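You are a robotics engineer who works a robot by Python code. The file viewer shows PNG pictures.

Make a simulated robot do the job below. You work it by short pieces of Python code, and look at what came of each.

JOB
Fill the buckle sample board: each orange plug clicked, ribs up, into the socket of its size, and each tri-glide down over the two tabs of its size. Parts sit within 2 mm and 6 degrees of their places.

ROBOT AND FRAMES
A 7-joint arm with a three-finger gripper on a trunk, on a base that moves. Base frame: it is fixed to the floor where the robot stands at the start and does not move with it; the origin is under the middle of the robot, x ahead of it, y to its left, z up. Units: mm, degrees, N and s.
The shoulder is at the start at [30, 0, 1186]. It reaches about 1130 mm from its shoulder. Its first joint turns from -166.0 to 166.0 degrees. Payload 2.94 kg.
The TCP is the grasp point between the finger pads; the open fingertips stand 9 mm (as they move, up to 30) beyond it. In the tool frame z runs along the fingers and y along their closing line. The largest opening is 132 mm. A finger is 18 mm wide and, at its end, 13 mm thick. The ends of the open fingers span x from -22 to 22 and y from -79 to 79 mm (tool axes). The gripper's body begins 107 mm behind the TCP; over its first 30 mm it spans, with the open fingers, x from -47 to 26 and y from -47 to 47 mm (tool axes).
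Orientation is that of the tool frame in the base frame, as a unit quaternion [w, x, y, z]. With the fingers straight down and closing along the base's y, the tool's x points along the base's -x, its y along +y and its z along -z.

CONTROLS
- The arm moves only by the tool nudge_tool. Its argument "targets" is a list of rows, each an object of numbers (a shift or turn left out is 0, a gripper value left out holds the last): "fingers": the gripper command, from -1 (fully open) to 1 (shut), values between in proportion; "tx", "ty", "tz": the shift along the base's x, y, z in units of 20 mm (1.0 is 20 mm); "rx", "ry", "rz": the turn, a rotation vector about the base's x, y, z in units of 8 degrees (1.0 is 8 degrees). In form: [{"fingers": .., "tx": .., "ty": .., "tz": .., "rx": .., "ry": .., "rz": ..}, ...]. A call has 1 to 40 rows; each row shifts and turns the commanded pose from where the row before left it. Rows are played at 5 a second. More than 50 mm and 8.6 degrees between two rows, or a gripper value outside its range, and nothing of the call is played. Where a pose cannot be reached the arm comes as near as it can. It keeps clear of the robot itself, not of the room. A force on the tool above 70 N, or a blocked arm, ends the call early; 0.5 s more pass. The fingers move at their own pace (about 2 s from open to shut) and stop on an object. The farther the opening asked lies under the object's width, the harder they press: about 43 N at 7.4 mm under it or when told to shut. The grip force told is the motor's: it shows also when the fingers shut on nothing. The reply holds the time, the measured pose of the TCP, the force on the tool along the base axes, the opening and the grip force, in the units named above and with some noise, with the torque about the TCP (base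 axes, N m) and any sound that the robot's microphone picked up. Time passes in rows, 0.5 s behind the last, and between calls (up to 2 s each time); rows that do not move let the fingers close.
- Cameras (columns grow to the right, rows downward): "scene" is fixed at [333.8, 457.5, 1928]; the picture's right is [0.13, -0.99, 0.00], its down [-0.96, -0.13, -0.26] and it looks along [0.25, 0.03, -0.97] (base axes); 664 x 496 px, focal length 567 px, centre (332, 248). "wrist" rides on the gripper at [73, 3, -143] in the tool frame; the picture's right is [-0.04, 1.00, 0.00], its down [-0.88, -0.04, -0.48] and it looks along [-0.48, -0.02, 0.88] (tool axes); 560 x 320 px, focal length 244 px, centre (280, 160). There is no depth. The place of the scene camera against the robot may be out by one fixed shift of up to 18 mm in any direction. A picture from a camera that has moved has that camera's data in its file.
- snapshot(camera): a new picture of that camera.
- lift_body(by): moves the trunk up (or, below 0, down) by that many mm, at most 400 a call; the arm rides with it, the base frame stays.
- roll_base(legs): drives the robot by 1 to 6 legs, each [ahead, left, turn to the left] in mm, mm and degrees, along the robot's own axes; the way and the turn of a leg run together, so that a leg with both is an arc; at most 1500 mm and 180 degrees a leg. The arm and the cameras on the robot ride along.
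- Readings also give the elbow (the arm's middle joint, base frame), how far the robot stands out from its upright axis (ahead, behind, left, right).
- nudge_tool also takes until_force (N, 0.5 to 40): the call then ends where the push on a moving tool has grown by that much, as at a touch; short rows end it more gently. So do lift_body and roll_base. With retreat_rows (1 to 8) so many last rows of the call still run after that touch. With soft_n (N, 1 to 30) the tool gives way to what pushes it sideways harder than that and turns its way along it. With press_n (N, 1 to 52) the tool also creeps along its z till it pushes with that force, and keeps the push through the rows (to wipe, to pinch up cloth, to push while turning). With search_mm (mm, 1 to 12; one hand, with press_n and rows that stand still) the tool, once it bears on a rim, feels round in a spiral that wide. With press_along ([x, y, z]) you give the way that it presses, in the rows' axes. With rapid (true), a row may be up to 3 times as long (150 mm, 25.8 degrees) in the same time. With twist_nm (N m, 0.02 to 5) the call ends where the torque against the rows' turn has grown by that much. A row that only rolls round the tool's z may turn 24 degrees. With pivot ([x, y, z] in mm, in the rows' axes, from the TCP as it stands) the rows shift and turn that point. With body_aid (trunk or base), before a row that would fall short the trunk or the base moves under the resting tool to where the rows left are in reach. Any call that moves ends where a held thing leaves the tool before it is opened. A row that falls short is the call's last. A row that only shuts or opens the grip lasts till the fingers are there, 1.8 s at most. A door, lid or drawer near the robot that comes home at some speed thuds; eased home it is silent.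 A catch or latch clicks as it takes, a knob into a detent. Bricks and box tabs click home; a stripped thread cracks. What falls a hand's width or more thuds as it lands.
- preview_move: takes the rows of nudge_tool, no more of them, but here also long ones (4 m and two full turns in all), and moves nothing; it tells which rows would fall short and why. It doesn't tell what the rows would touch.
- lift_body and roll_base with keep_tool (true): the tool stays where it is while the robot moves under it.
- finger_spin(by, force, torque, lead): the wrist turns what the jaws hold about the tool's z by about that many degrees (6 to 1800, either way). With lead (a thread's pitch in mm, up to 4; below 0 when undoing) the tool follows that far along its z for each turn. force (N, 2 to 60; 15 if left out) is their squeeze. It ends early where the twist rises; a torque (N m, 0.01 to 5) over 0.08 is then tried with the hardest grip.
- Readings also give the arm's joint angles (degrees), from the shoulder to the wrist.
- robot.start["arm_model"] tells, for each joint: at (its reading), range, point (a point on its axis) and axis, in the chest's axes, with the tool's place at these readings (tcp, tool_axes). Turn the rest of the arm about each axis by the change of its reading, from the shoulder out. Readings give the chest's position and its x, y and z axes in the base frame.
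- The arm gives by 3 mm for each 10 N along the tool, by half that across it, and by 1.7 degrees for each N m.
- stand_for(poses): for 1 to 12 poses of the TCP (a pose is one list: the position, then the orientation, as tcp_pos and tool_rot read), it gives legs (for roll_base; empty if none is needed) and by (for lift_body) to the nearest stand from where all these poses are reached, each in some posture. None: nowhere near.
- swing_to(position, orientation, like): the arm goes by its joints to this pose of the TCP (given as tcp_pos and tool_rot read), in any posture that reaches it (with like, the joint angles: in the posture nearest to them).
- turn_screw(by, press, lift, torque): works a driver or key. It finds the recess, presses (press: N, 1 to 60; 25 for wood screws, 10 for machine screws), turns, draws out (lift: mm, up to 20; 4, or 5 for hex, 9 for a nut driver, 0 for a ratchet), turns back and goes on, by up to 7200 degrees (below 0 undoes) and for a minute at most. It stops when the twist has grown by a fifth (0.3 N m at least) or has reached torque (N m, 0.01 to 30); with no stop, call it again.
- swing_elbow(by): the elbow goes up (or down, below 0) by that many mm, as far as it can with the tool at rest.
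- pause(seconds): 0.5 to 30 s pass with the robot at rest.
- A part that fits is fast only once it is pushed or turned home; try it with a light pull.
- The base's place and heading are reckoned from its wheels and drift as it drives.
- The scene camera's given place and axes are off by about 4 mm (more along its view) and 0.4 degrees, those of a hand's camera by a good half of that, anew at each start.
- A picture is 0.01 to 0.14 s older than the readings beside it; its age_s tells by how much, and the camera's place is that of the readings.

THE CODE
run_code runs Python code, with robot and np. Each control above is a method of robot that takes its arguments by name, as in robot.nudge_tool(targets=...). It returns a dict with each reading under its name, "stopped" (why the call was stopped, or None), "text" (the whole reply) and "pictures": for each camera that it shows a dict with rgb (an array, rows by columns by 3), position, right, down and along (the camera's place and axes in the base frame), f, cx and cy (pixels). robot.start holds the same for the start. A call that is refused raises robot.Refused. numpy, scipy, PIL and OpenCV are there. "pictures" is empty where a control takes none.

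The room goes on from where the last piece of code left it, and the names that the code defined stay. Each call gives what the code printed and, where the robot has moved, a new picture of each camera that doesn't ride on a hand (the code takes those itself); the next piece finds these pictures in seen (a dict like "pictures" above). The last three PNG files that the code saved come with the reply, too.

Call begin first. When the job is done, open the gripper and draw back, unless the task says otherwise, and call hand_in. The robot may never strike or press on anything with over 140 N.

Request:
begin()

```text
The code runs in /workdir/runs/start0.
clock: 0.0
tcp_pos: [141.5, 453.9, 1167.4]
tool_rot: [-0.001, 0.0, 1.0, -0.001]
wrist_force: [0.0, -0.4, 0.6]
torque: [-0.01, 0.0, -0.02]
width: 131.8
grip_force: 0.1
joint angles: [-76.4, -6.1, 23.8, 102.2, 0.0, 59.9, 76.4]
elbow: [47.2, 82.3, 1609.4]
trunk travel left (down, up): [-250.0, 290.0]
robot x, y, heading: [-3.6, -1.0, 0.0]
stands out: [270.0, 293.0, 543.0, 270.0]
chest position: [2.2, 4.4, 1184.6]
chest axes: [[1.0, 0.0, -0.0012], [0.0, 1.0, -0.0037], [0.0012, 0.0037, 1.0]]
at 0 s; pictures: scene
```

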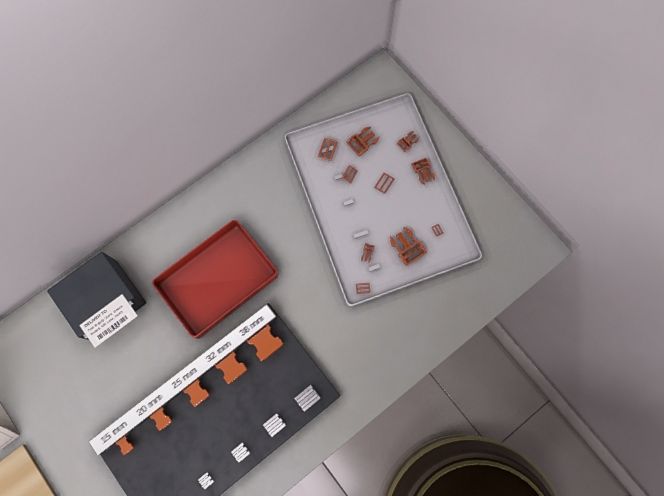

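```python
import pprint
s=robot.start
for k,v in s.items():
    if k!='pictures': print(k, v)
for k,p in s['pictures'].items():
    print(k,{a:b for a,b in p.items() if a!='rgb'})
from PIL import Image
im=Image.fromarray(s['pictures']['scene']['rgb'])
im.resize((1328,992),Image.LANCZOS).save('a.png')
im.crop((270,80,500,320)).resize((1150,1200),Image.LANCZOS).save('b.png')
r=robot.snapshot(camera='wrist')
p=r['pictures']['wrist'];print({a:b for a,b in p.items() if a!='rgb'})
Image.fromarray(p['rgb']).save('c.png')
```

```text
stopped None
text clock: 0.0
tcp_pos: [141.5, 453.9, 1167.4]
tool_rot: [-0.001, 0.0, 1.0, -0.001]
wrist_force: [0.0, -0.4, 0.6]
torque: [-0.01, 0.0, -0.02]
width: 131.8
grip_force: 0.1
joint angles: [-76.4, -6.1, 23.8, 102.2, 0.0, 59.9, 76.4]
elbow: [47.2, 82.3, 1609.4]
trunk travel left (down, up): [-250.0, 290.0]
robot x, y, heading: [-3.6, -1.0, 0.0]
stands out: [270.0, 293.0, 543.0, 270.0]
chest position: [2.2, 4.4, 1184.6]
chest axes: [[1.0, 0.0, -0.0012], [0.0, 1.0, -0.0037], [0.0012, 0.0037, 1.0]]
clock 0.0
tcp_pos [141.5, 453.9, 1167.4]
tool_rot [-0.001, 0.0, 1.0, -0.001]
wrist_force [0.0, -0.4, 0.6]
torque [-0.01, 0.0, -0.02]
width 131.8
grip_force 0.1
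joint angles [-76.4, -6.1, 23.8, 102.2, 0.0, 59.9, 76.4]
elbow [47.2, 82.3, 1609.4]
trunk travel left (down, up) [-250.0, 290.0]
robot x, y, heading [-3.6, -1.0, 0.0]
stands out [270.0, 293.0, 543.0, 270.0]
chest position [2.2, 4.4, 1184.6]
chest axes [[1.0, 0.0, -0.0012], [0.0, 1.0, -0.0037], [0.0012, 0.0037, 1.0]]
arm_model {'at': [-76.37, -6.08, 23.83, 102.2, 0.02, 59.9, 76.35], 'range': [[-164.0, 164.0], [-84.0, 118.0], [-26.0, 95.0], [2.0, 147.0], [-164.0, 164.0], [-115.0, 115.0], [-172.0, 172.0]], 'point': [[28.8, -3.7, -176.9], [28.6, -4.3, 1.1], [22.7, -28.2, 223.3], [47.9, 75.8, 424.0], [79.8, 207.3, 394.6], [137.3, 444.2, 255.4], [137.4, 444.6, 185.4]], 'axis': [[0.0012, 0.0037, -1.0], [-0.9718, 0.2357, -0.0003], [-0.9718, 0.2357, -0.0003], [-0.9718, 0.2357, -0.0003], [0.2048, 0.8439, -0.4959], [-0.9718, 0.2359, 0.0001], [0.0015, 0.0063, -1.0]], 'slides': [False, False, False, False, False, False, False], 'tcp': [137.7, 445.9, -12.6], 'tool_axes': [[-1.0, 0.0, -0.0015], [-0.0001, 1.0, 0.0063], [0.0015, 0.0063, -1.0]]}
scene {'position': array([ 333.8,  457.5, 1928. ]), 'right': array([ 0.1305, -0.9914,  0.    ]), 'down': array([-0.9585, -0.1262, -0.2555]), 'along': array([ 0.2533,  0.0333, -0.9668]), 'f': 567.0, 'cx': 332.0, 'cy': 248.0, 'age_s': 0.041}
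wrist {'position': array([  68.8,  459.6, 1312.2]), 'right': array([ 4.290e-02,  9.991e-01, -7.000e-04]), 'down': array([ 0.8804, -0.0375,  0.4728]), 'along': array([ 0.4723, -0.0209, -0.8812]), 'f': 243.8, 'cx': 280.0, 'cy': 160.0, 'age_s': 0.045}
{'position': array([  68.8,  459.6, 1312.2]), 'right': array([ 4.290e-02,  9.991e-01, -7.000e-04]), 'down': array([ 0.8804, -0.0375,  0.4728]), 'along': array([ 0.4723, -0.0209, -0.8812]), 'f': 243.8, 'cx': 280.0, 'cy': 160.0, 'age_s': 0.045}
at 0 s; pictures: a.png, b.png, c.png
```

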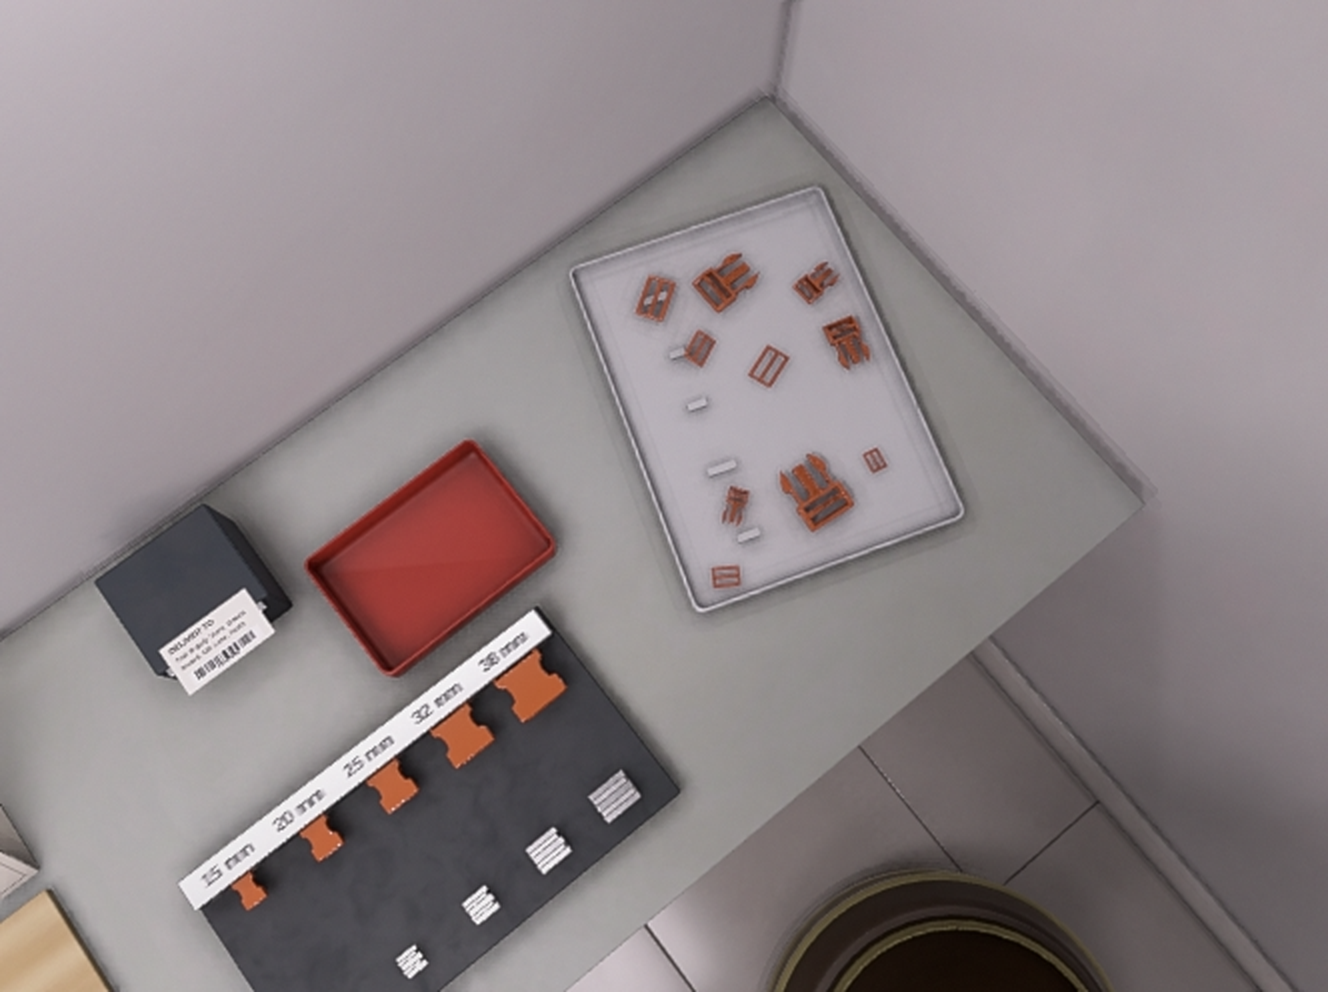

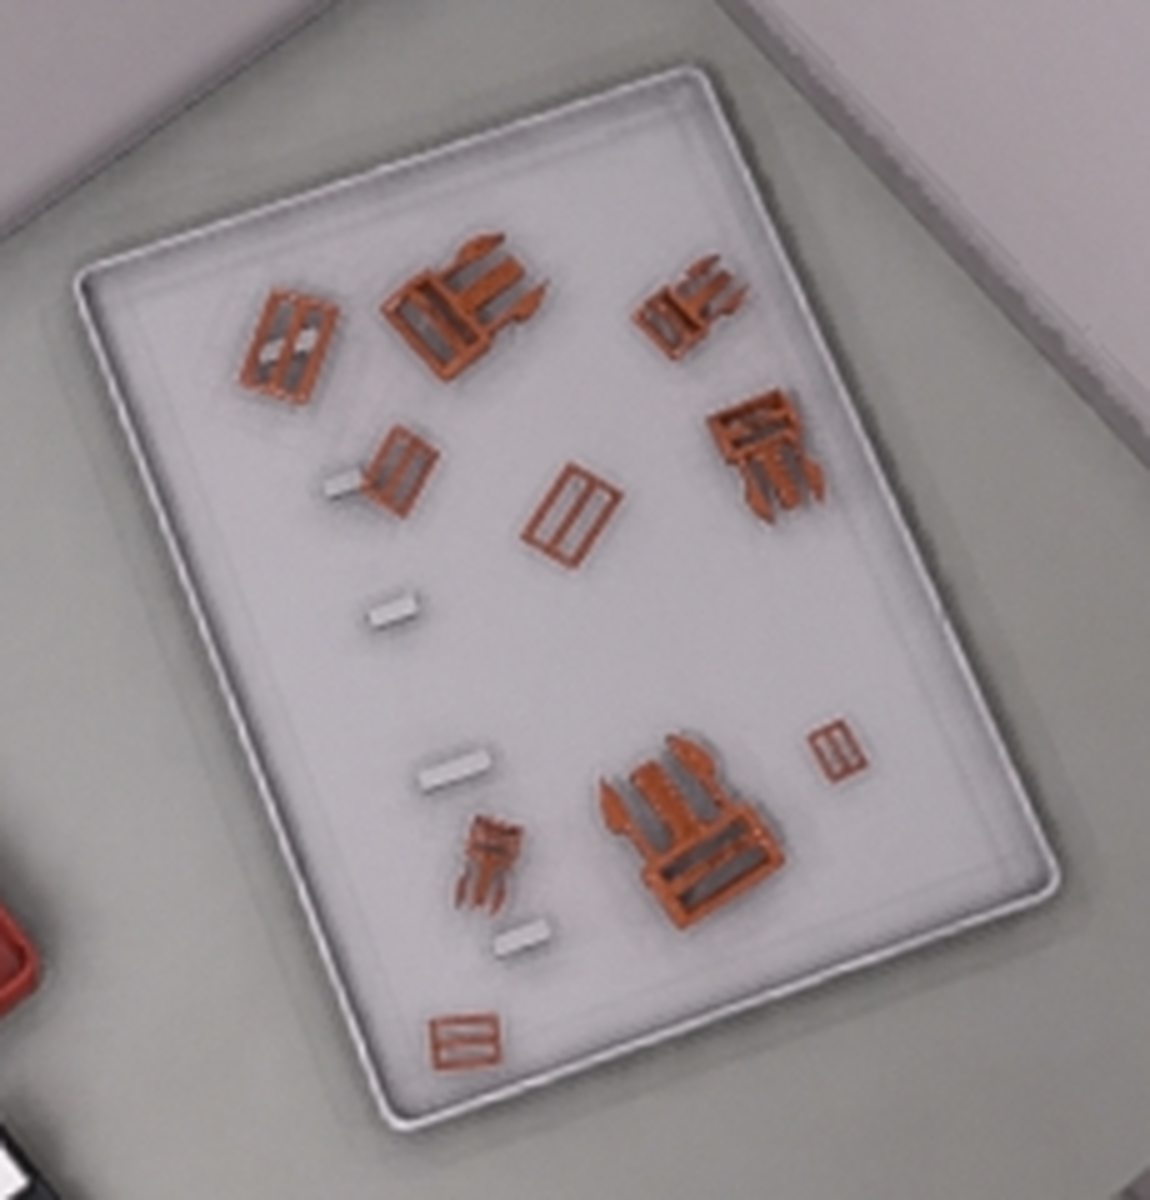

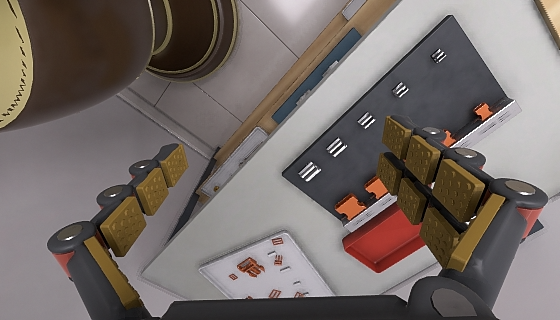

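```python
import cv2
from scipy.spatial.transform import Rotation as Rot
def ray(p,u,v):
    d=np.array(p['along'])+np.array(p['right'])*(u-p['cx'])/p['f']+np.array(p['down'])*(v-p['cy'])/p['f']
    return np.array(p['position'],float),d/np.linalg.norm(d)
def onz(p,u,v,z):
    o,d=ray(p,u,v); return o+d*(z-o[2])/d[2]
def proj(p,X):
    X=np.asarray(X,float)-p['position']
    z=X@p['along']
    return np.stack([p['cx']+p['f']*(X@p['right'])/z,p['cy']+p['f']*(X@p['down'])/z],-1)
def tri(obs):
    A=np.zeros((3,3));b=np.zeros(3)
    for p,u,v in obs:
        o,d=ray(p,u,v);M=np.eye(3)-np.outer(d,d);A+=M;b+=M@o
    X=np.linalg.solve(A,b)
    return X,[np.round(proj(p,X)-[u,v],1) for p,u,v in obs]
S0=s['pictures']['scene'];W0=p
for a,b in [((339,395),(282,173)),((307,398),(309,171)),((274,425),(337,147)),((206,480),(401,90)),((482,257),(198,268)),((349,305),(287,232)),((573,251),(140,276))]:
    print(tri([(S0,*a),(W0,*b)]))
```

```text
(array([340.43014869, 448.70668962, 864.69499824]), [array([-1.7, -0.2]), array([-1.5,  0. ])])
(array([327.36165393, 504.62659124, 882.67603737]), [array([-1.7, -0. ]), array([-1.5,  0.2])])
(array([273.77697513, 556.24134314, 887.18278439]), [array([-2.3,  0.3]), array([-2.1,  0.5])])
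(array([169.56364836, 655.42604742, 894.89634744]), [array([-2. ,  1.2]), array([-2.3,  1.3])])
(array([633.13522624, 207.61692299, 864.9219232 ]), [array([-1.5, -0.6]), array([-1.2, -0.1])])
(array([505.03435737, 452.72186006, 871.25313494]), [array([-2.6, -0.3]), array([-2. ,  0.1])])
(array([671.42350217,  29.91145937, 855.66540526]), [array([-1.5, -0.8]), array([-1.2, -0.1])])
at 0 s; pictures: none, as the robot has not moved
```

```python
for n,uv in dict(corner=(384,48),fr=(573,251),fl=(290,490),bl=(0,320),tray1=(286,134),tray2=(411,94),tray3=(482,257),tray4=(349,305),b1=(339,395),b2=(270,304),b3=(90,442),base=(470,436)).items():
    print(n,onz(S0,*uv,865).round())
r=robot.roll_base(legs=[[130,30,0]])
print(r['text'])
```

```text
corner [1065.  442.  865.]
fr [667.  31. 865.]
fl [170. 510. 865.]
bl [ 392. 1093.  865.]
tray1 [839. 619. 865.]
tray2 [964. 374. 865.]
tray3 [632. 205. 865.]
tray4 [506. 448. 865.]
b1 [340. 446. 865.]
b2 [488. 596. 865.]
b3 [202. 874. 865.]
base [301. 205. 865.]
clock: 2.0
tcp_pos: [272.2, 484.5, 1166.7]
tool_rot: [-0.002, 0.0, 1.0, -0.002]
wrist_force: [-0.3, 1.0, 0.5]
torque: [0.01, 0.03, 0.0]
width: 131.8
grip_force: 0.1
joint angles: [-76.3, -6.0, 23.8, 102.1, 0.1, 60.0, 76.3]
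elbow: [177.7, 110.6, 1608.0]
trunk travel left (down, up): [-250.0, 290.0]
robot x, y, heading: [128.7, 31.9, 0.1]
stands out: [270.0, 276.0, 544.0, 271.0]
chest position: [132.5, 34.5, 1185.3]
chest axes: [[1.0, 0.0, -0.0017], [0.0, 1.0, -0.0039], [0.0017, 0.0039, 1.0]]
at 2 s; pictures: scene
```

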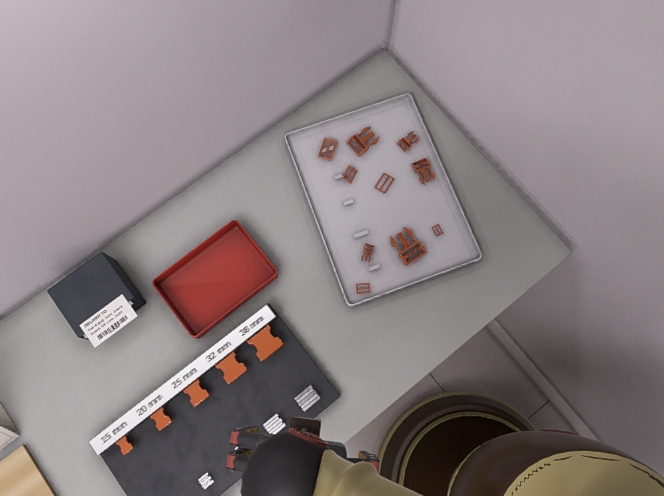

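```python
R0=np.diag([-1.,1,-1])
def Rz(a): return Rot.from_euler('z',a,degrees=True).as_matrix()
def Ry(a): return Rot.from_euler('y',a,degrees=True).as_matrix()
def Rx(a): return Rot.from_euler('x',a,degrees=True).as_matrix()
def RT(yaw,pitch=0,roll=0):
    # pitch>0: fingertips swing toward the camera's side (backwards), <0 forwards
    return Rz(yaw)@Rx(roll)@Ry(pitch)@R0
def q2R(q): return Rot.from_quat([q[1],q[2],q[3],q[0]]).as_matrix()
def R2q(R):
    q=Rot.from_matrix(R).as_quat(); return [float(q[3]),float(q[0]),float(q[1]),float(q[2])]
L={'r':r}
def upd(r): L['r']=r; return r
def pose(): return np.array(L['r']['tcp_pos'],float),q2R(L['r']['tool_rot'])
def brief(r=None):
    r=r or L['r']
    R=q2R(r['tool_rot']); e=Rot.from_matrix(R@R0).as_euler('ZXY',degrees=True)
    ex=[l for l in r['text'].split('\n') if not l.startswith(('clock','tcp_pos','tool_rot','wrist_force','torque','width','grip_force','joint','elbow','trunk','robot x','stands','chest'))]
    print('t',r['clock'],'p',r['tcp_pos'],'yaw/roll/pitch',e.round(1),'F',r['wrist_force'],'T',r['torque'],'w',r['width'],'g',r['grip_force'],'stop',r['stopped'],ex if ex else '')
def mkrows(dp,dR,step=30,astep=7,fingers=None,n=None):
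    rv=Rot.from_matrix(dR).as_rotvec(degrees=True)
    if n is None: n=int(max(1,np.ceil(np.linalg.norm(dp)/step),np.ceil(np.linalg.norm(rv)/astep)))
    row=dict(tx=dp[0]/n/20,ty=dp[1]/n/20,tz=dp[2]/n/20,rx=rv[0]/n/8,ry=rv[1]/n/8,rz=rv[2]/n/8)
    row={k:float(v) for k,v in row.items()}
    if fingers is not None: row['fingers']=float(fingers)
    return [dict(row) for _ in range(n)]
def goto(p,R=None,step=30,astep=7,fingers=None,fix=0,**kw):
    p0,Ra=pose()
    if R is None: R=Ra
    rows=mkrows(np.array(p,float)-p0,R@Ra.T,step,astep,fingers)
    for i in range(0,len(rows),40):
        r=upd(robot.nudge_tool(targets=rows[i:i+40],**kw))
        if r['stopped']: print('STOPPED',r['stopped']); return r
    for k in range(fix):
        p0,Ra=pose()
        r=upd(robot.nudge_tool(targets=mkrows(np.array(p,float)-p0,R@Ra.T,step,astep)))
    return r
PICS={}
def snap(name=None):
    r=robot.snapshot(camera='wrist'); p=r['pictures']['wrist']
    if 'tcp_pos' in r: upd(r)
    p['tcp']=np.array(L['r']['tcp_pos']);p['R']=q2R(L['r']['tool_rot'])
    if name: PICS[name]=p
    return p
def show(p,fn,k=2,box=None,flip=False):
    im=Image.fromarray(p['rgb'])
    if box: im=im.crop(box)
    im=im.resize((im.width*k,im.height*k),Image.BICUBIC)
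    if flip: im=im.rotate(180)
    im.save(fn)
goto([330,600,1000],RT(46));brief()
p=snap('b0');show(p,'a.png',2)
print(robot.snapshot(camera='wrist')['text'])
```

```text
t 4.7 p [327.7, 600.0, 1002.1] yaw/roll/pitch [46.1  0.2  0.1] F [0.3, 0.2, 0.9] T [-0.03, 0.01, 0.0] w 131.8 g 0.0 stop None 
taken
at 5 s; pictures: scene, a.png
```

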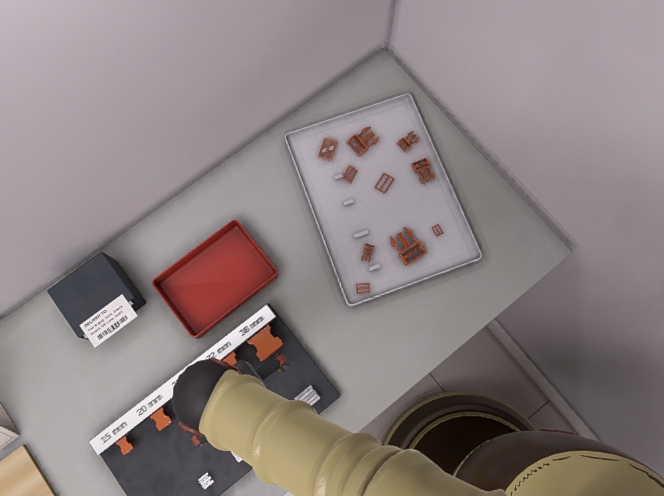

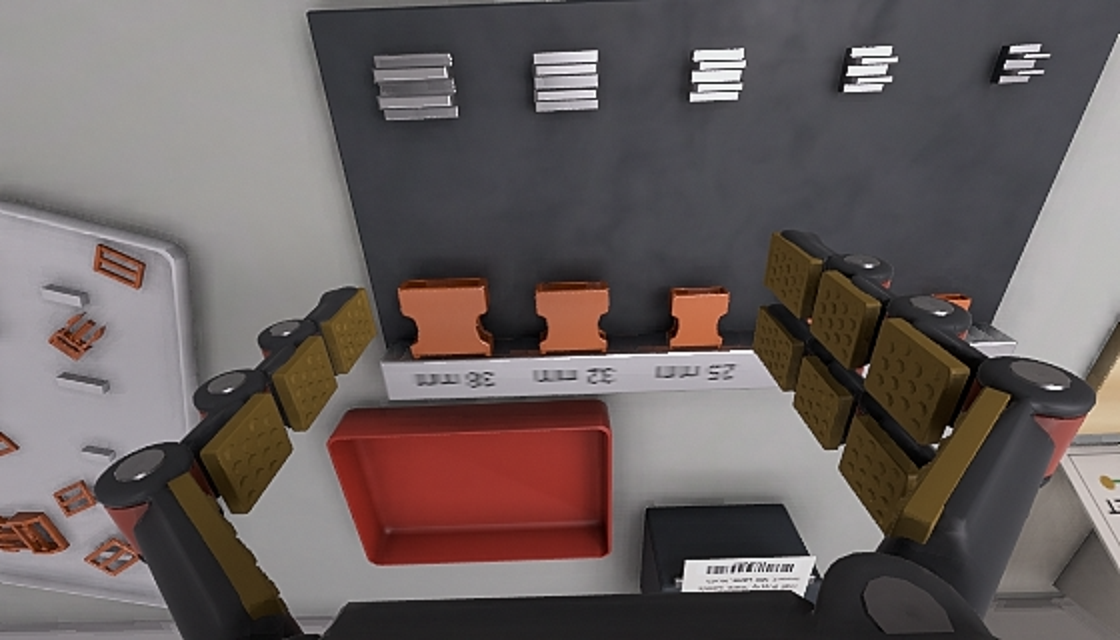

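```python
print(robot.snapshot(camera='wrist').keys())
U=np.array([np.cos(np.radians(46)),np.sin(np.radians(46)),0]);V=np.array([-U[1],U[0],0])
goto([310,510,950],RT(46));brief();show(snap('b1'),'a.png',2,flip=True)
goto([380,580,950],RT(46));brief();show(snap('b2'),'b.png',2,flip=True)
goto([330,520,940],RT(46,-25));brief();show(snap('b3'),'c.png',2,flip=True)
```

```text
dict_keys(['stopped', 'text', 'taken', 'pictures'])
t 6.5 p [310.2, 508.7, 952.3] yaw/roll/pitch [46.1  0.  -0.3] F [0.5, -0.3, 0.2] T [0.01, 0.0, 0.0] w 131.8 g 0.1 stop None 
t 8.3 p [381.5, 579.7, 947.9] yaw/roll/pitch [46.1  0.   0. ] F [0.4, -0.4, -0.3] T [0.03, -0.01, 0.0] w 131.8 g 0.0 stop None 
t 10.3 p [329.1, 518.9, 942.1] yaw/roll/pitch [ 45.9   0.1 -24.9] F [0.4, -0.1, -0.5] T [0.0, 0.02, 0.02] w 131.8 g 0.0 stop None
at 10 s; pictures: scene, a.png, b.png, c.png
```

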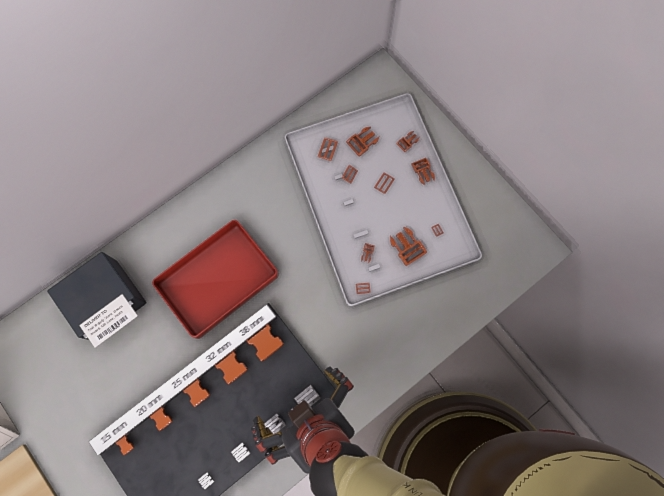

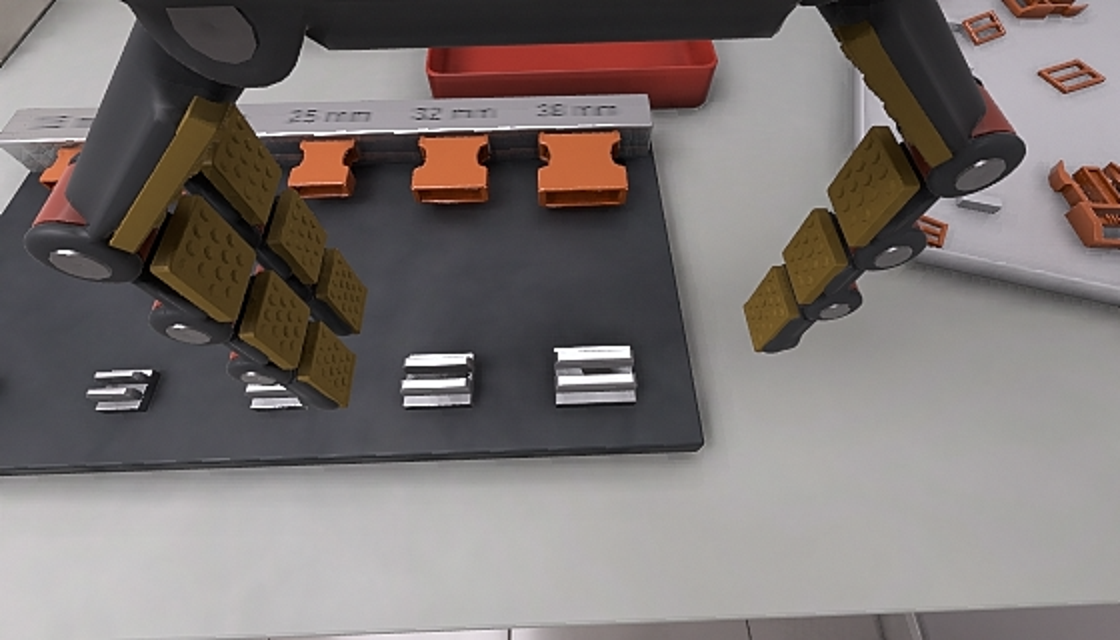

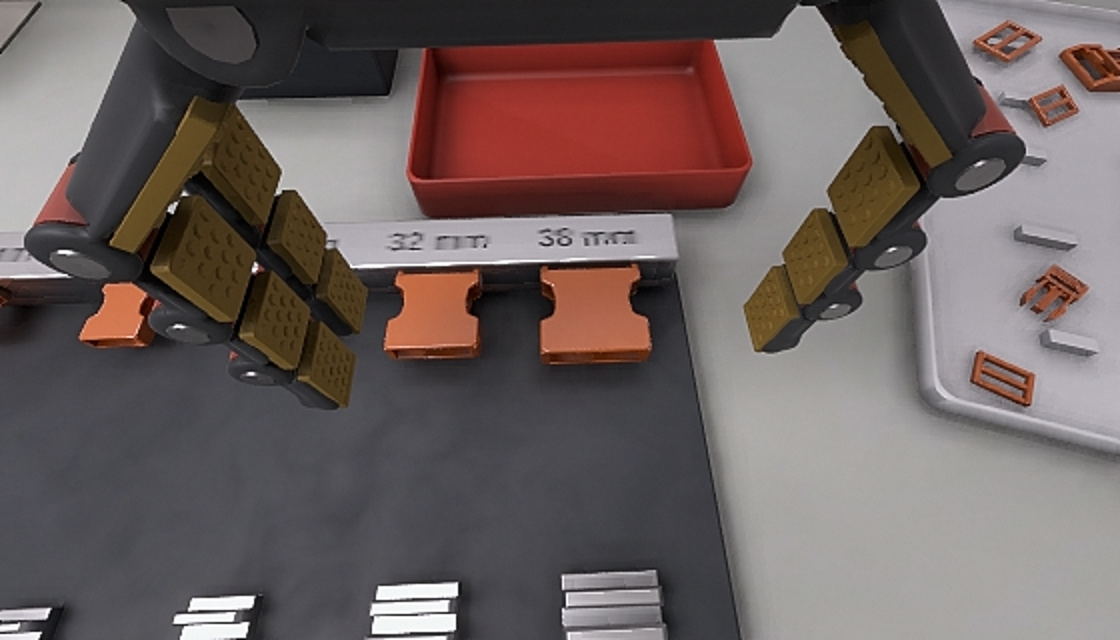

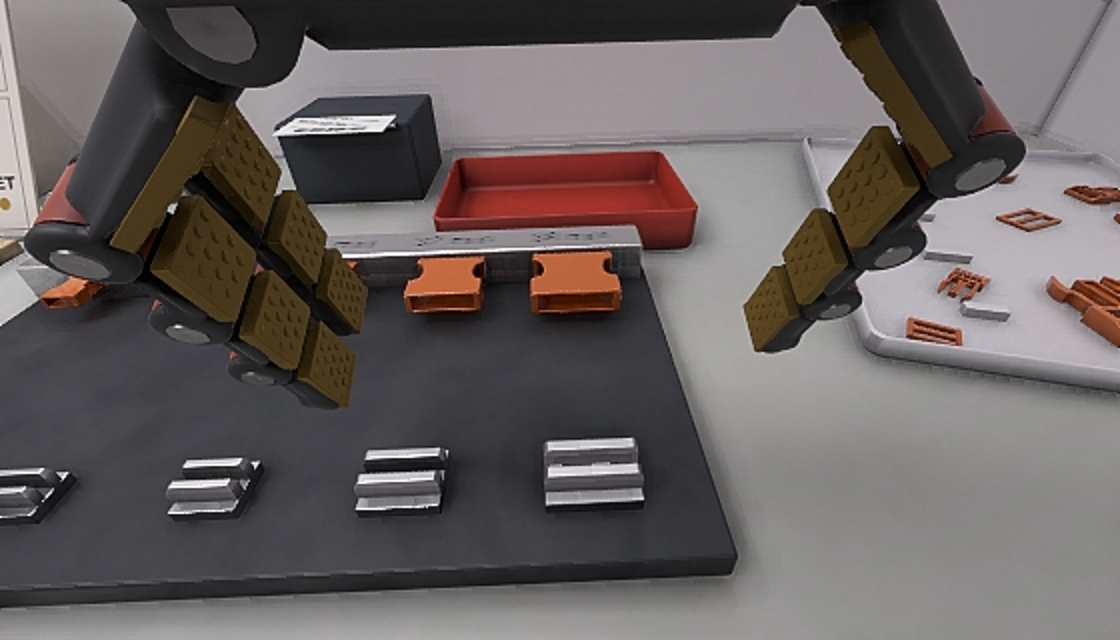

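```python
goto([380,500,980],RT(40,0))
goto([600,370,950],RT(25));brief();show(snap('t0'),'a.png',2,flip=True)
goto([700,400,950],RT(25));brief();show(snap('t1'),'b.png',2,flip=True)
goto([790,450,950],RT(25));brief();show(snap('t2'),'c.png',2,flip=True)
print(L['r']['text'])
```

```text
t 14.7 p [600.7, 369.4, 951.6] yaw/roll/pitch [25.  -0.1  0. ] F [-1.0, -0.2, -0.5] T [0.01, -0.03, -0.02] w 131.8 g 0.0 stop None 
t 16.1 p [700.6, 400.0, 949.7] yaw/roll/pitch [25.  -0.2  0.2] F [-1.5, 0.6, 0.0] T [-0.01, -0.02, -0.04] w 131.8 g 0.1 stop None 
t 17.9 p [789.9, 450.6, 948.2] yaw/roll/pitch [25.2  0.1 -0.2] F [-0.6, -0.8, 0.7] T [0.0, -0.02, 0.01] w 131.8 g 0.0 stop None 
clock: 17.9
tcp_pos: [789.9, 450.6, 948.2]
tool_rot: [0.002, -0.218, 0.976, 0.001]
wrist_force: [-0.6, -0.8, 0.7]
torque: [0.0, -0.02, 0.01]
width: 131.8
grip_force: 0.0
joint angles: [-33.7, 45.4, 17.7, 59.8, 0.1, 56.6, 8.7]
elbow: [478.5, 238.4, 1413.5]
joints allow a turn about the tool's z of: [160.0, -180.0]
trunk travel left (down, up): [-255.0, 285.0]
robot x, y, heading: [128.5, 31.9, 0.1]
stands out: [722.0, 276.0, 508.0, 271.0]
chest position: [136.9, 34.6, 1190.3]
chest axes: [[1.0, 0.0001, -0.0058], [-0.0001, 1.0, -0.0044], [0.0058, 0.0044, 1.0]]
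at 18 s; pictures: scene, a.png, b.png, c.png
```

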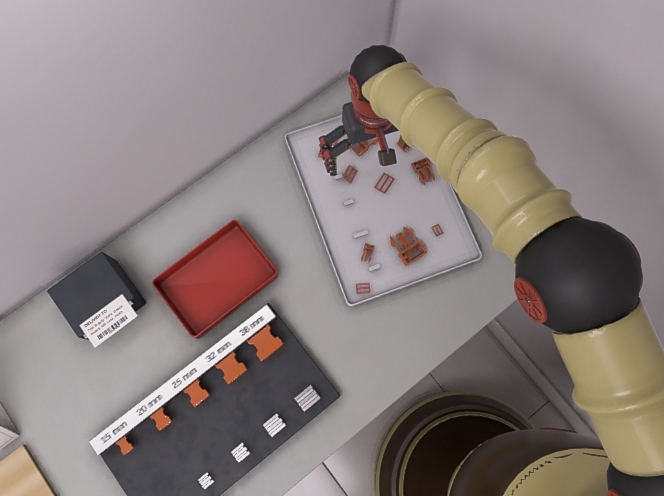

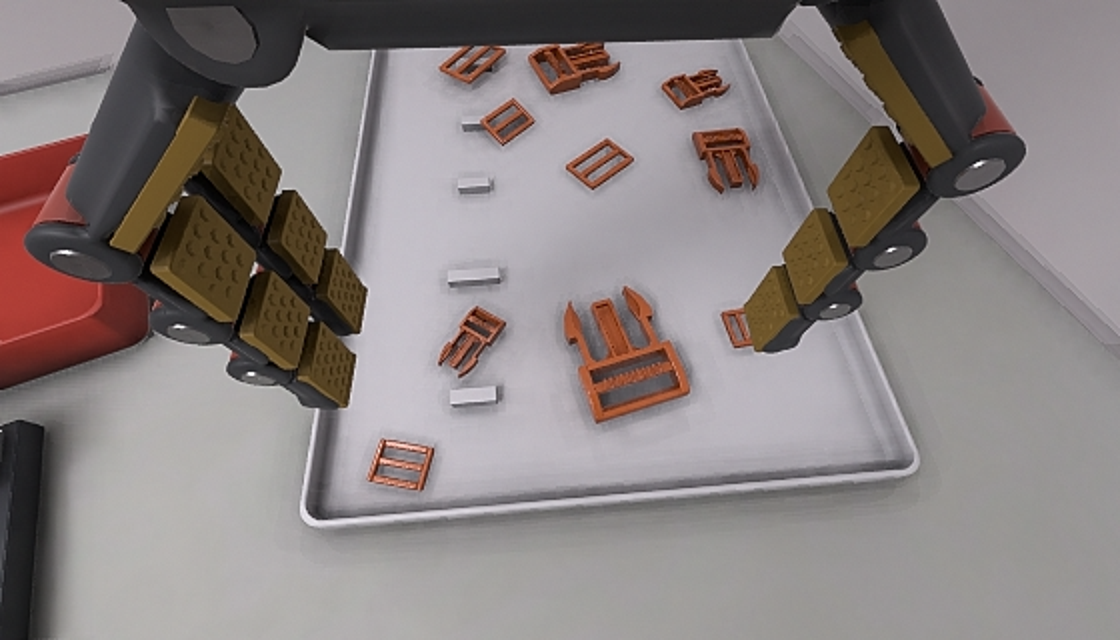

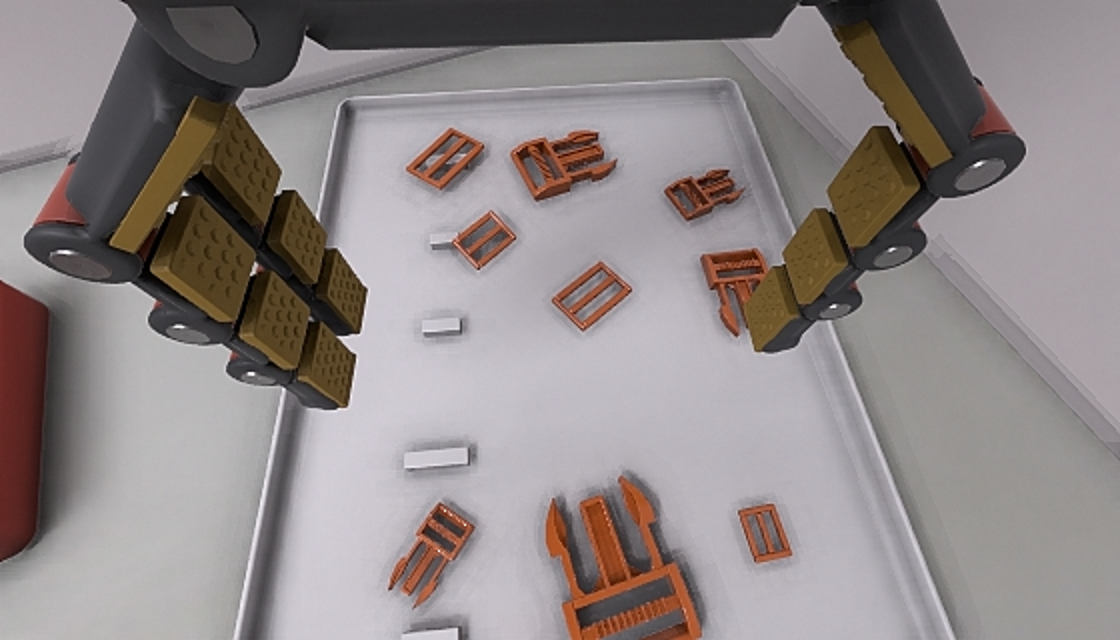

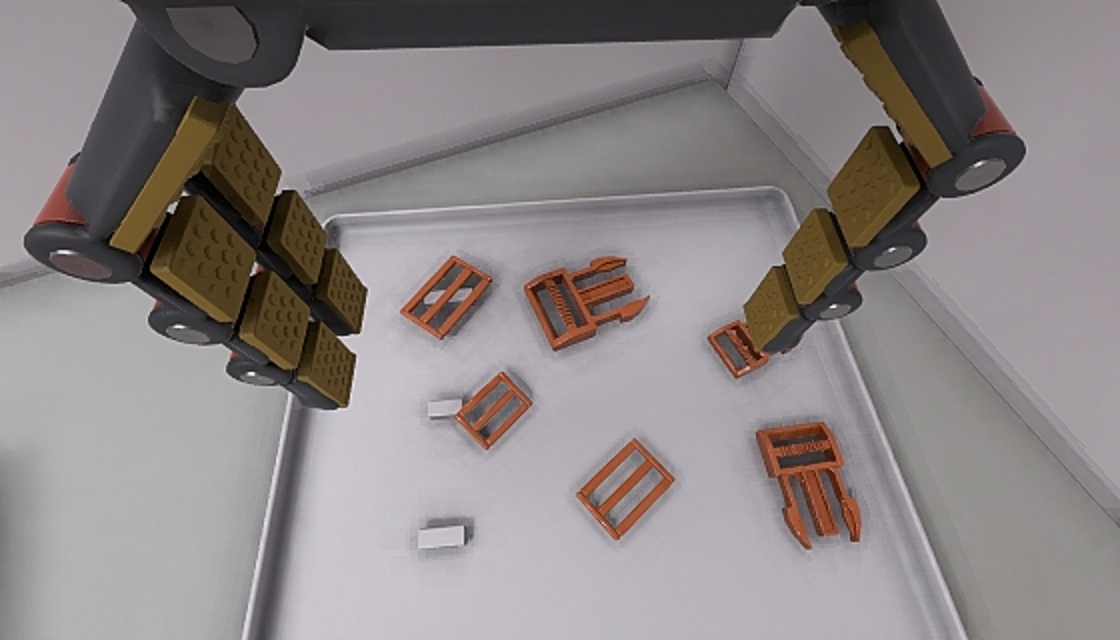

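```python
P=[];Q=[];C=[]
for i in range(6):
    r=upd(robot.pause(seconds=0.5));P.append(r['tcp_pos']);Q.append(r['tool_rot'])
    p=snap();C.append(np.r_[p['position'],p['along'],p['right']])
np.set_printoptions(suppress=True,linewidth=200,precision=4)
print(np.array(P),np.array(Q),np.array(C))
print({a:b for a,b in p.items() if a!='rgb'})
views=[([660,390,950],25,0,0),([640,380,930],70,0,0),([650,370,940],115,0,0),([670,380,990],160,0,0),([650,380,1010],90,0,0),([640,400,940],-20,0,0),([660,390,935],-65,0,0),([660,390,1000],-65,0,0),([650,380,1020],25,0,0),([620,360,935],25,-22,0),([690,400,935],25,15,0),([640,370,950],25,0,15),([640,370,950],25,0,-15),([600,350,925],25,0,0)]
for i,(pp,y,pi,ro) in enumerate(views):
    r=goto(pp,RT(y,pi,ro))
    if r['stopped']: break
    upd(robot.pause(seconds=0.5));snap('c%d'%i);brief()
def sheet(ps,fn,cols=3,flip=True):
    ims=[p['rgb'][::-1,::-1] if flip else p['rgb'] for p in ps]
    while len(ims)%cols: ims.append(np.zeros_like(ims[0]))
    Image.fromarray(np.vstack([np.hstack(ims[i:i+cols]) for i in range(0,len(ims),cols)])).save(fn)
sheet([PICS['c%d'%i] for i in range(len(views)) if 'c%d'%i in PICS],'a.png')
```

```text
[[789.9 451.  948.1]
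 [789.8 450.9 948.1]
 [789.8 450.9 948.1]
 [789.8 450.9 948.1]
 [789.8 450.9 948.1]
 [789.8 450.9 948.2]] [[ 0.002 -0.218  0.976  0.001]
 [ 0.002 -0.218  0.976  0.001]
 [ 0.002 -0.218  0.976  0.001]
 [ 0.002 -0.218  0.976  0.001]
 [ 0.002 -0.218  0.976  0.001]
 [ 0.002 -0.218  0.976  0.001]] [[ 723.3     423.7    1092.8       0.4425    0.1825   -0.878    -0.3834    0.9236   -0.0013]
 [ 723.2     423.6    1092.8       0.4425    0.1825   -0.878    -0.3834    0.9236   -0.0012]
 [ 723.2     423.6    1092.8       0.4425    0.1825   -0.878    -0.3834    0.9236   -0.0012]
 [ 723.2     423.6    1092.8       0.4425    0.1826   -0.878    -0.3834    0.9236   -0.0012]
 [ 723.2     423.6    1092.8       0.4425    0.1825   -0.878    -0.3834    0.9236   -0.0012]
 [ 723.3     423.6    1092.8       0.4425    0.1825   -0.878    -0.3834    0.9236   -0.0012]]
{'position': array([ 723.3,  423.6, 1092.8]), 'right': array([-0.3834,  0.9236, -0.0012]), 'down': array([0.8107, 0.3372, 0.4786]), 'along': array([ 0.4425,  0.1825, -0.878 ]), 'f': 243.8, 'cx': 280.0, 'cy': 160.0, 'age_s': 0.053, 'tcp': array([789.8, 450.9, 948.2]), 'R': array([[-0.905 , -0.4255,  0.0035],
       [-0.4255,  0.905 ,  0.0028],
       [-0.0043,  0.0011, -1.    ]])}
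t 23.5 p [659.1, 388.3, 953.6] yaw/roll/pitch [25.2  0.1 -0.2] F [0.5, 0.8, 0.8] T [0.01, 0.02, -0.04] w 131.8 g 0.2 stop None ['mean force: [-0.09, 0.28, 0.29]']
t 26.5 p [639.1, 381.4, 928.5] yaw/roll/pitch [69.6  0.1  0.5] F [-0.2, -0.1, 0.0] T [0.02, 0.02, 0.01] w 131.8 g 0.1 stop None ['mean force: [0.09, 0.04, 0.25]']
t 28.7 p [650.5, 367.4, 938.6] yaw/roll/pitch [114.9  -0.   -0.2] F [1.0, 0.1, 1.0] T [-0.06, 0.01, 0.01] w 131.8 g 0.1 stop None ['mean force: [0.1, 0.22, 0.57]']
t 31.0 p [669.9, 381.8, 990.6] yaw/roll/pitch [159.9   0.4  -0.3] F [-1.1, 0.2, 0.5] T [-0.01, 0.0, 0.02] w 131.8 g 0.0 stop None ['mean force: [0.06, 0.07, -0.08]']
t 34.2 p [651.0, 378.4, 1009.3] yaw/roll/pitch [90.  -0.3  0.2] F [0.3, -1.0, 0.5] T [0.0, -0.02, -0.06] w 131.8 g 0.1 stop None ['mean force: [-0.21, 0.09, -0.31]']
t 38.2 p [639.7, 402.4, 941.1] yaw/roll/pitch [-19.8  -0.2  -0. ] F [-0.1, 0.2, -0.2] T [0.01, 0.0, 0.01] w 131.8 g 0.0 stop None ['mean force: [0.04, -0.32, -0.16]']
t 40.6 p [660.0, 390.1, 934.0] yaw/roll/pitch [-64.8   0.2  -0.3] F [0.8, -0.4, 0.1] T [0.03, 0.0, -0.01] w 131.8 g 0.0 stop None ['mean force: [0.04, -0.27, 0.21]']
t 42.1 p [659.6, 388.9, 1001.8] yaw/roll/pitch [-65.3   0.1   0.2] F [1.4, -1.1, 0.5] T [0.01, -0.03, -0.02] w 131.8 g 0.0 stop None ['mean force: [0.35, 0.18, 0.19]']
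t 45.5 p [650.3, 381.2, 1019.5] yaw/roll/pitch [25.1 -0.3  0.3] F [0.5, 0.7, 0.4] T [0.02, -0.02, -0.02] w 131.8 g 0.1 stop None ['mean force: [-0.02, -0.09, -0.08]']
t 47.3 p [620.9, 358.6, 934.1] yaw/roll/pitch [ 25.2   0.  -22.1] F [0.2, -0.4, 0.6] T [-0.01, -0.02, 0.03] w 131.8 g 0.0 stop None ['mean force: [-0.38, -0.17, 0.21]']
t 50.0 p [689.9, 401.7, 934.8] yaw/roll/pitch [24.8 -0.  15. ] F [-0.4, -0.2, -1.2] T [-0.01, -0.01, -0.01] w 131.8 g 0.1 stop None ['mean force: [0.11, 0.37, -0.04]']
t 52.6 p [639.2, 368.5, 950.5] yaw/roll/pitch [25.  14.9  0.1] F [0.5, 1.0, 0.6] T [0.01, -0.02, 0.03] w 131.8 g 0.0 stop None ['mean force: [-0.19, 0.22, 0.13]']
t 55.2 p [639.9, 371.7, 949.4] yaw/roll/pitch [ 25.2 -15.1  -0.1] F [-0.2, 0.4, 0.0] T [0.0, 0.01, -0.01] w 131.8 g 0.1 stop None ['mean force: [0.05, -0.03, 0.4]']
t 56.7 p [601.0, 349.5, 923.7] yaw/roll/pitch [25.  -0.  -0.1] F [-0.7, 0.6, 0.1] T [0.01, 0.01, -0.01] w 131.8 g 0.0 stop None ['mean force: [-0.06, -0.09, 0.24]']
at 57 s; pictures: scene, a.png
```

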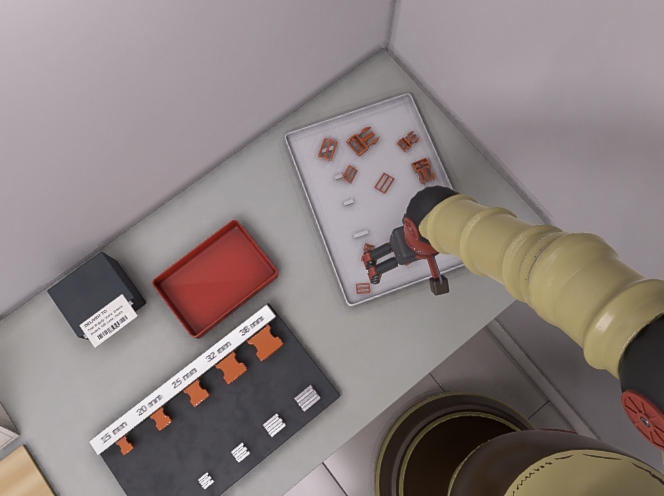

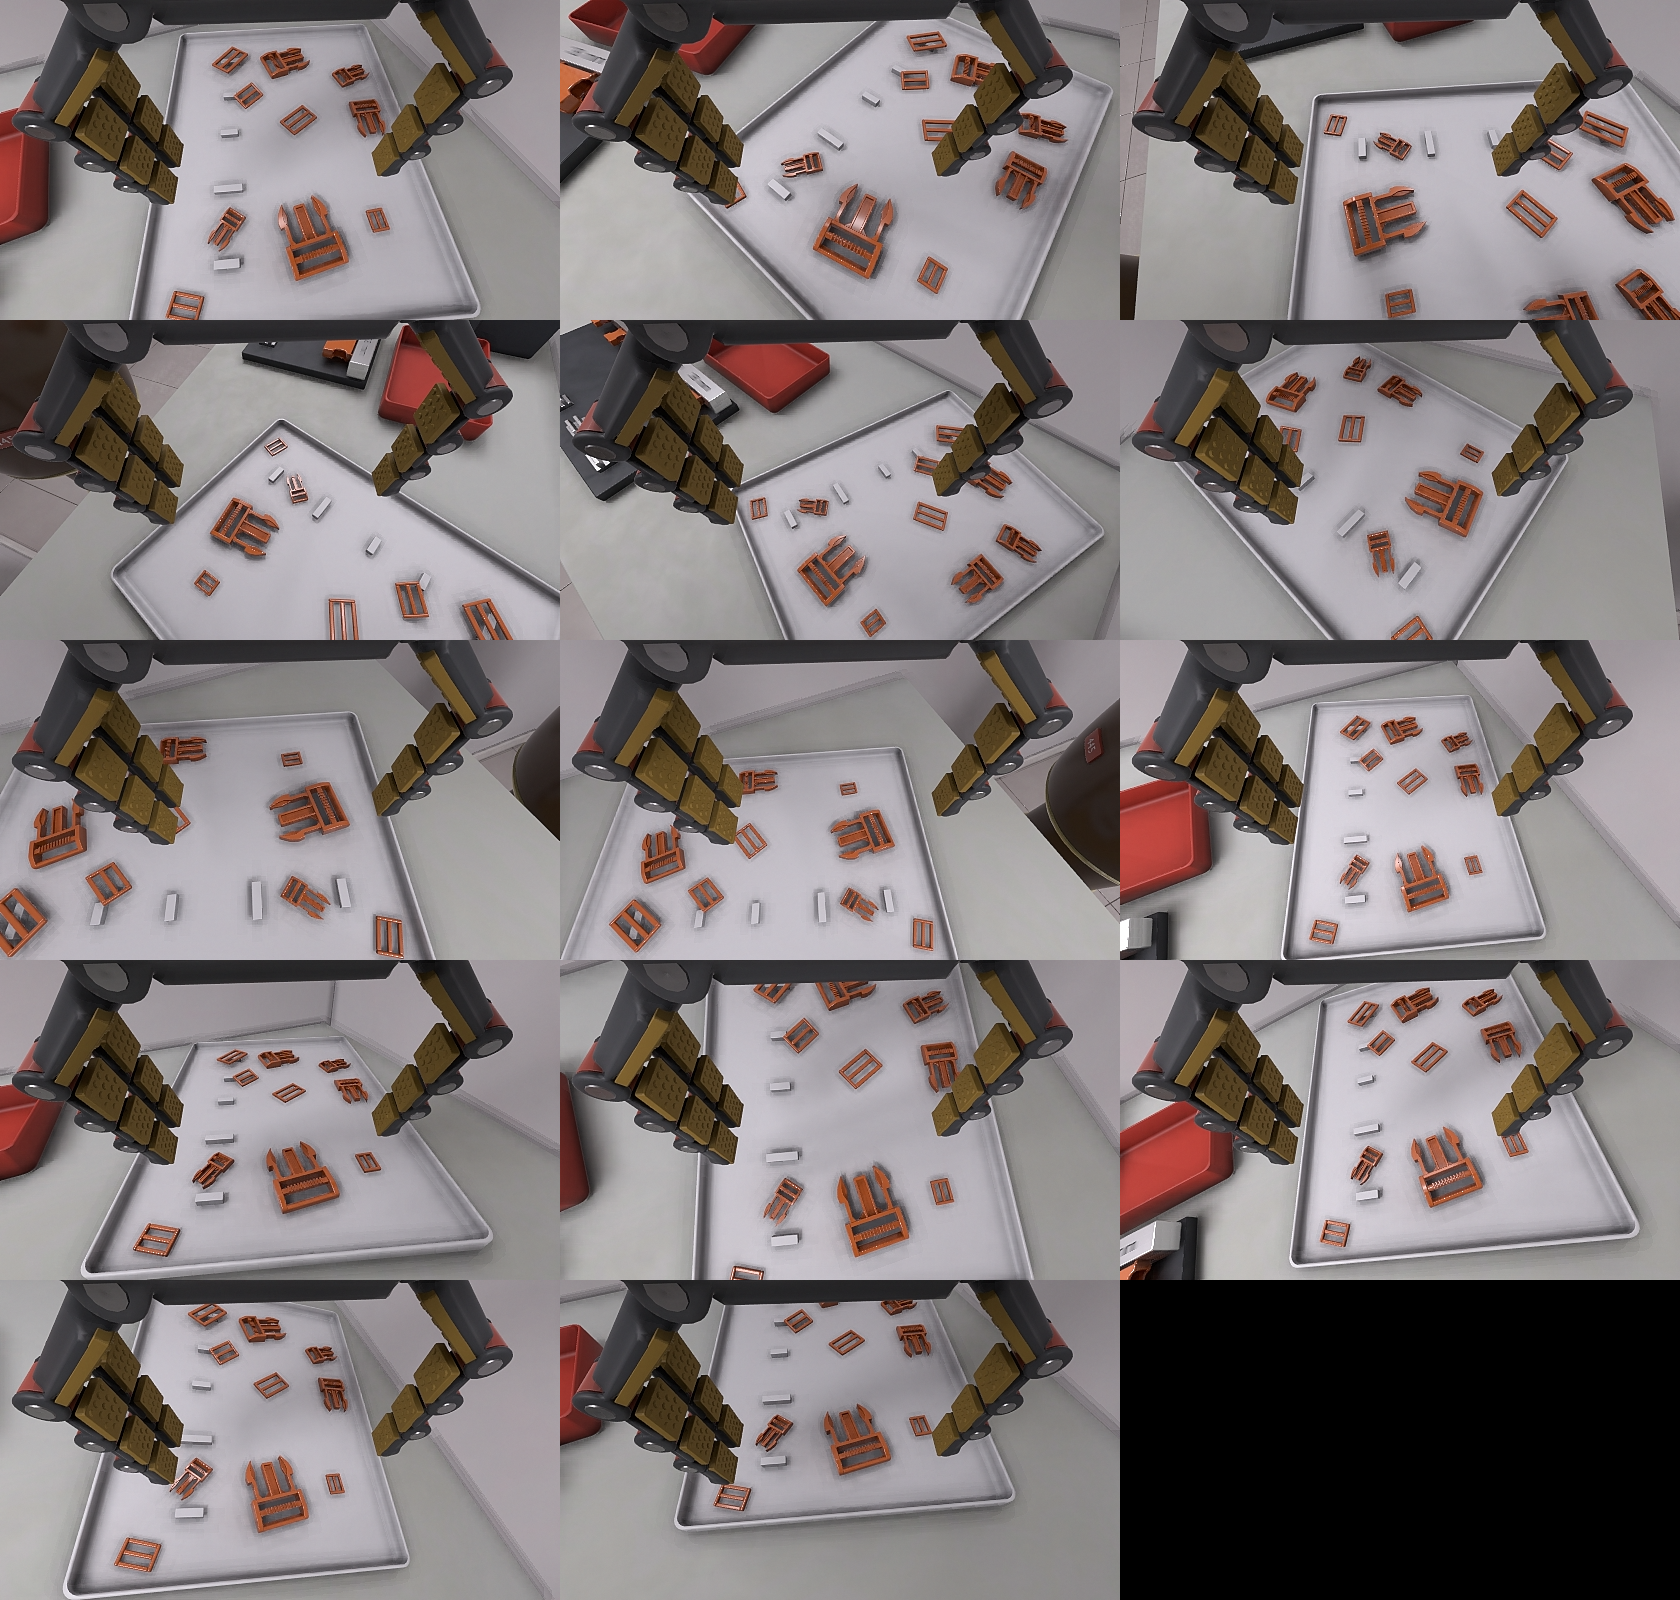

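```python
from scipy.optimize import least_squares
from scipy import ndimage as ndi
def axes(p): return np.stack([p['right'],p['down'],p['along']],1)
# nominal mount
Ms=[];ts=[]
for k,p in PICS.items():
    Ms.append(p['R'].T@axes(p));ts.append(p['R'].T@(p['position']-p['tcp']))
M0=Rot.from_matrix(Ms).mean().as_matrix();t0=np.mean(ts,0);print(M0,t0,np.std(ts,0))
CAL=np.zeros(8)
def cam(p,c=None):
    c=CAL if c is None else c
    A=Rot.from_matrix(axes(p)).as_matrix()
    A2=A@Rot.from_rotvec(np.radians(c[:3])).as_matrix()
    return dict(rgb=p['rgb'],position=p['position']+A@c[3:6],right=A2[:,0],down=A2[:,1],along=A2[:,2],f=p['f']*(1+c[6]/100),cx=p['cx']-.5,cy=p['cy']-.5,k1=c[7]/100)
def proj(p,X):
    X=np.asarray(X,float)-p['position']
    z=X@p['along'];x=(X@p['right'])/z;y=(X@p['down'])/z
    d=1+p.get('k1',0)*(x*x+y*y)
    return np.stack([p['cx']+p['f']*x*d,p['cy']+p['f']*y*d],-1)
def ray(p,u,v):
    x=(u-p['cx'])/p['f'];y=(v-p['cy'])/p['f'];x0,y0=x,y
    for i in range(5):
        d=1+p.get('k1',0)*(x*x+y*y);x=x0/d;y=y0/d
    d=np.array(p['along'])+np.array(p['right'])*x+np.array(p['down'])*y
    return np.array(p['position'],float),d/np.linalg.norm(d)
def ortho(q,c,yaw=0,half=30,res=0.2,img=None,Rp=None):
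    # picture up = yaw direction, picture left = +90deg
    hx,hy=(half,half) if np.isscalar(half) else half
    a=np.arange(-hx,hx+1e-6,res);b=np.arange(-hy,hy+1e-6,res)
    Rr=Rz(yaw) if Rp is None else Rp
    X=np.array(c,float)-a[:,None,None]*Rr[:,0]-b[None,:,None]*Rr[:,1]
    uv=proj(q,X).astype(np.float32)
    return cv2.remap(q['rgb'] if img is None else img,uv[...,0],uv[...,1],cv2.INTER_CUBIC),X
def orange(rgb):
    f=rgb.astype(np.float32); return (f[...,0]-f[...,2])/(f[...,0]+f[...,2]+20)
G0={'g15':(437,230),'g20':(363,288),'g32':(384.5,183),'g25':(349,174),'g38':(328,149),'p38':(408,246),'p15':(368,253),'p25':(423,171),'p20':(408,141),'p32':(363,141)}
G={k:onz(S0,*v,870) for k,v in G0.items()}
print(G)
ims=[]
for n in ['g15','g20','g32']:
    ims.append(np.hstack([ortho(cam(PICS['c%d'%i]),G[n],0,35,0.5)[0] for i in range(14)]))
Image.fromarray(np.vstack(ims)).save('a.png')
```

```text
[[-0.0434 -0.8787 -0.4754]
 [ 0.9991 -0.0383 -0.0205]
 [-0.0002 -0.4758  0.8795]] [  72.1752    3.1076 -143.8551] [0.9832 1.1519 0.9111]
{'g15': array([673.5903, 296.0599, 870.    ]), 'g20': array([540.9426, 425.4788, 870.    ]), 'g32': array([757.2938, 407.8124, 870.    ]), 'g25': array([767.1172, 480.2207, 870.    ]), 'g38': array([815.3513, 529.0081, 870.    ]), 'p38': array([634.1162, 348.9057, 870.    ]), 'p15': array([610.1678, 423.9178, 870.    ]), 'p25': array([792.8342, 334.1461, 870.    ]), 'p20': array([854.0247, 370.2295, 870.    ]), 'p32': array([842.0956, 460.854 , 870.    ])}
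at 57 s; pictures: a.png
```

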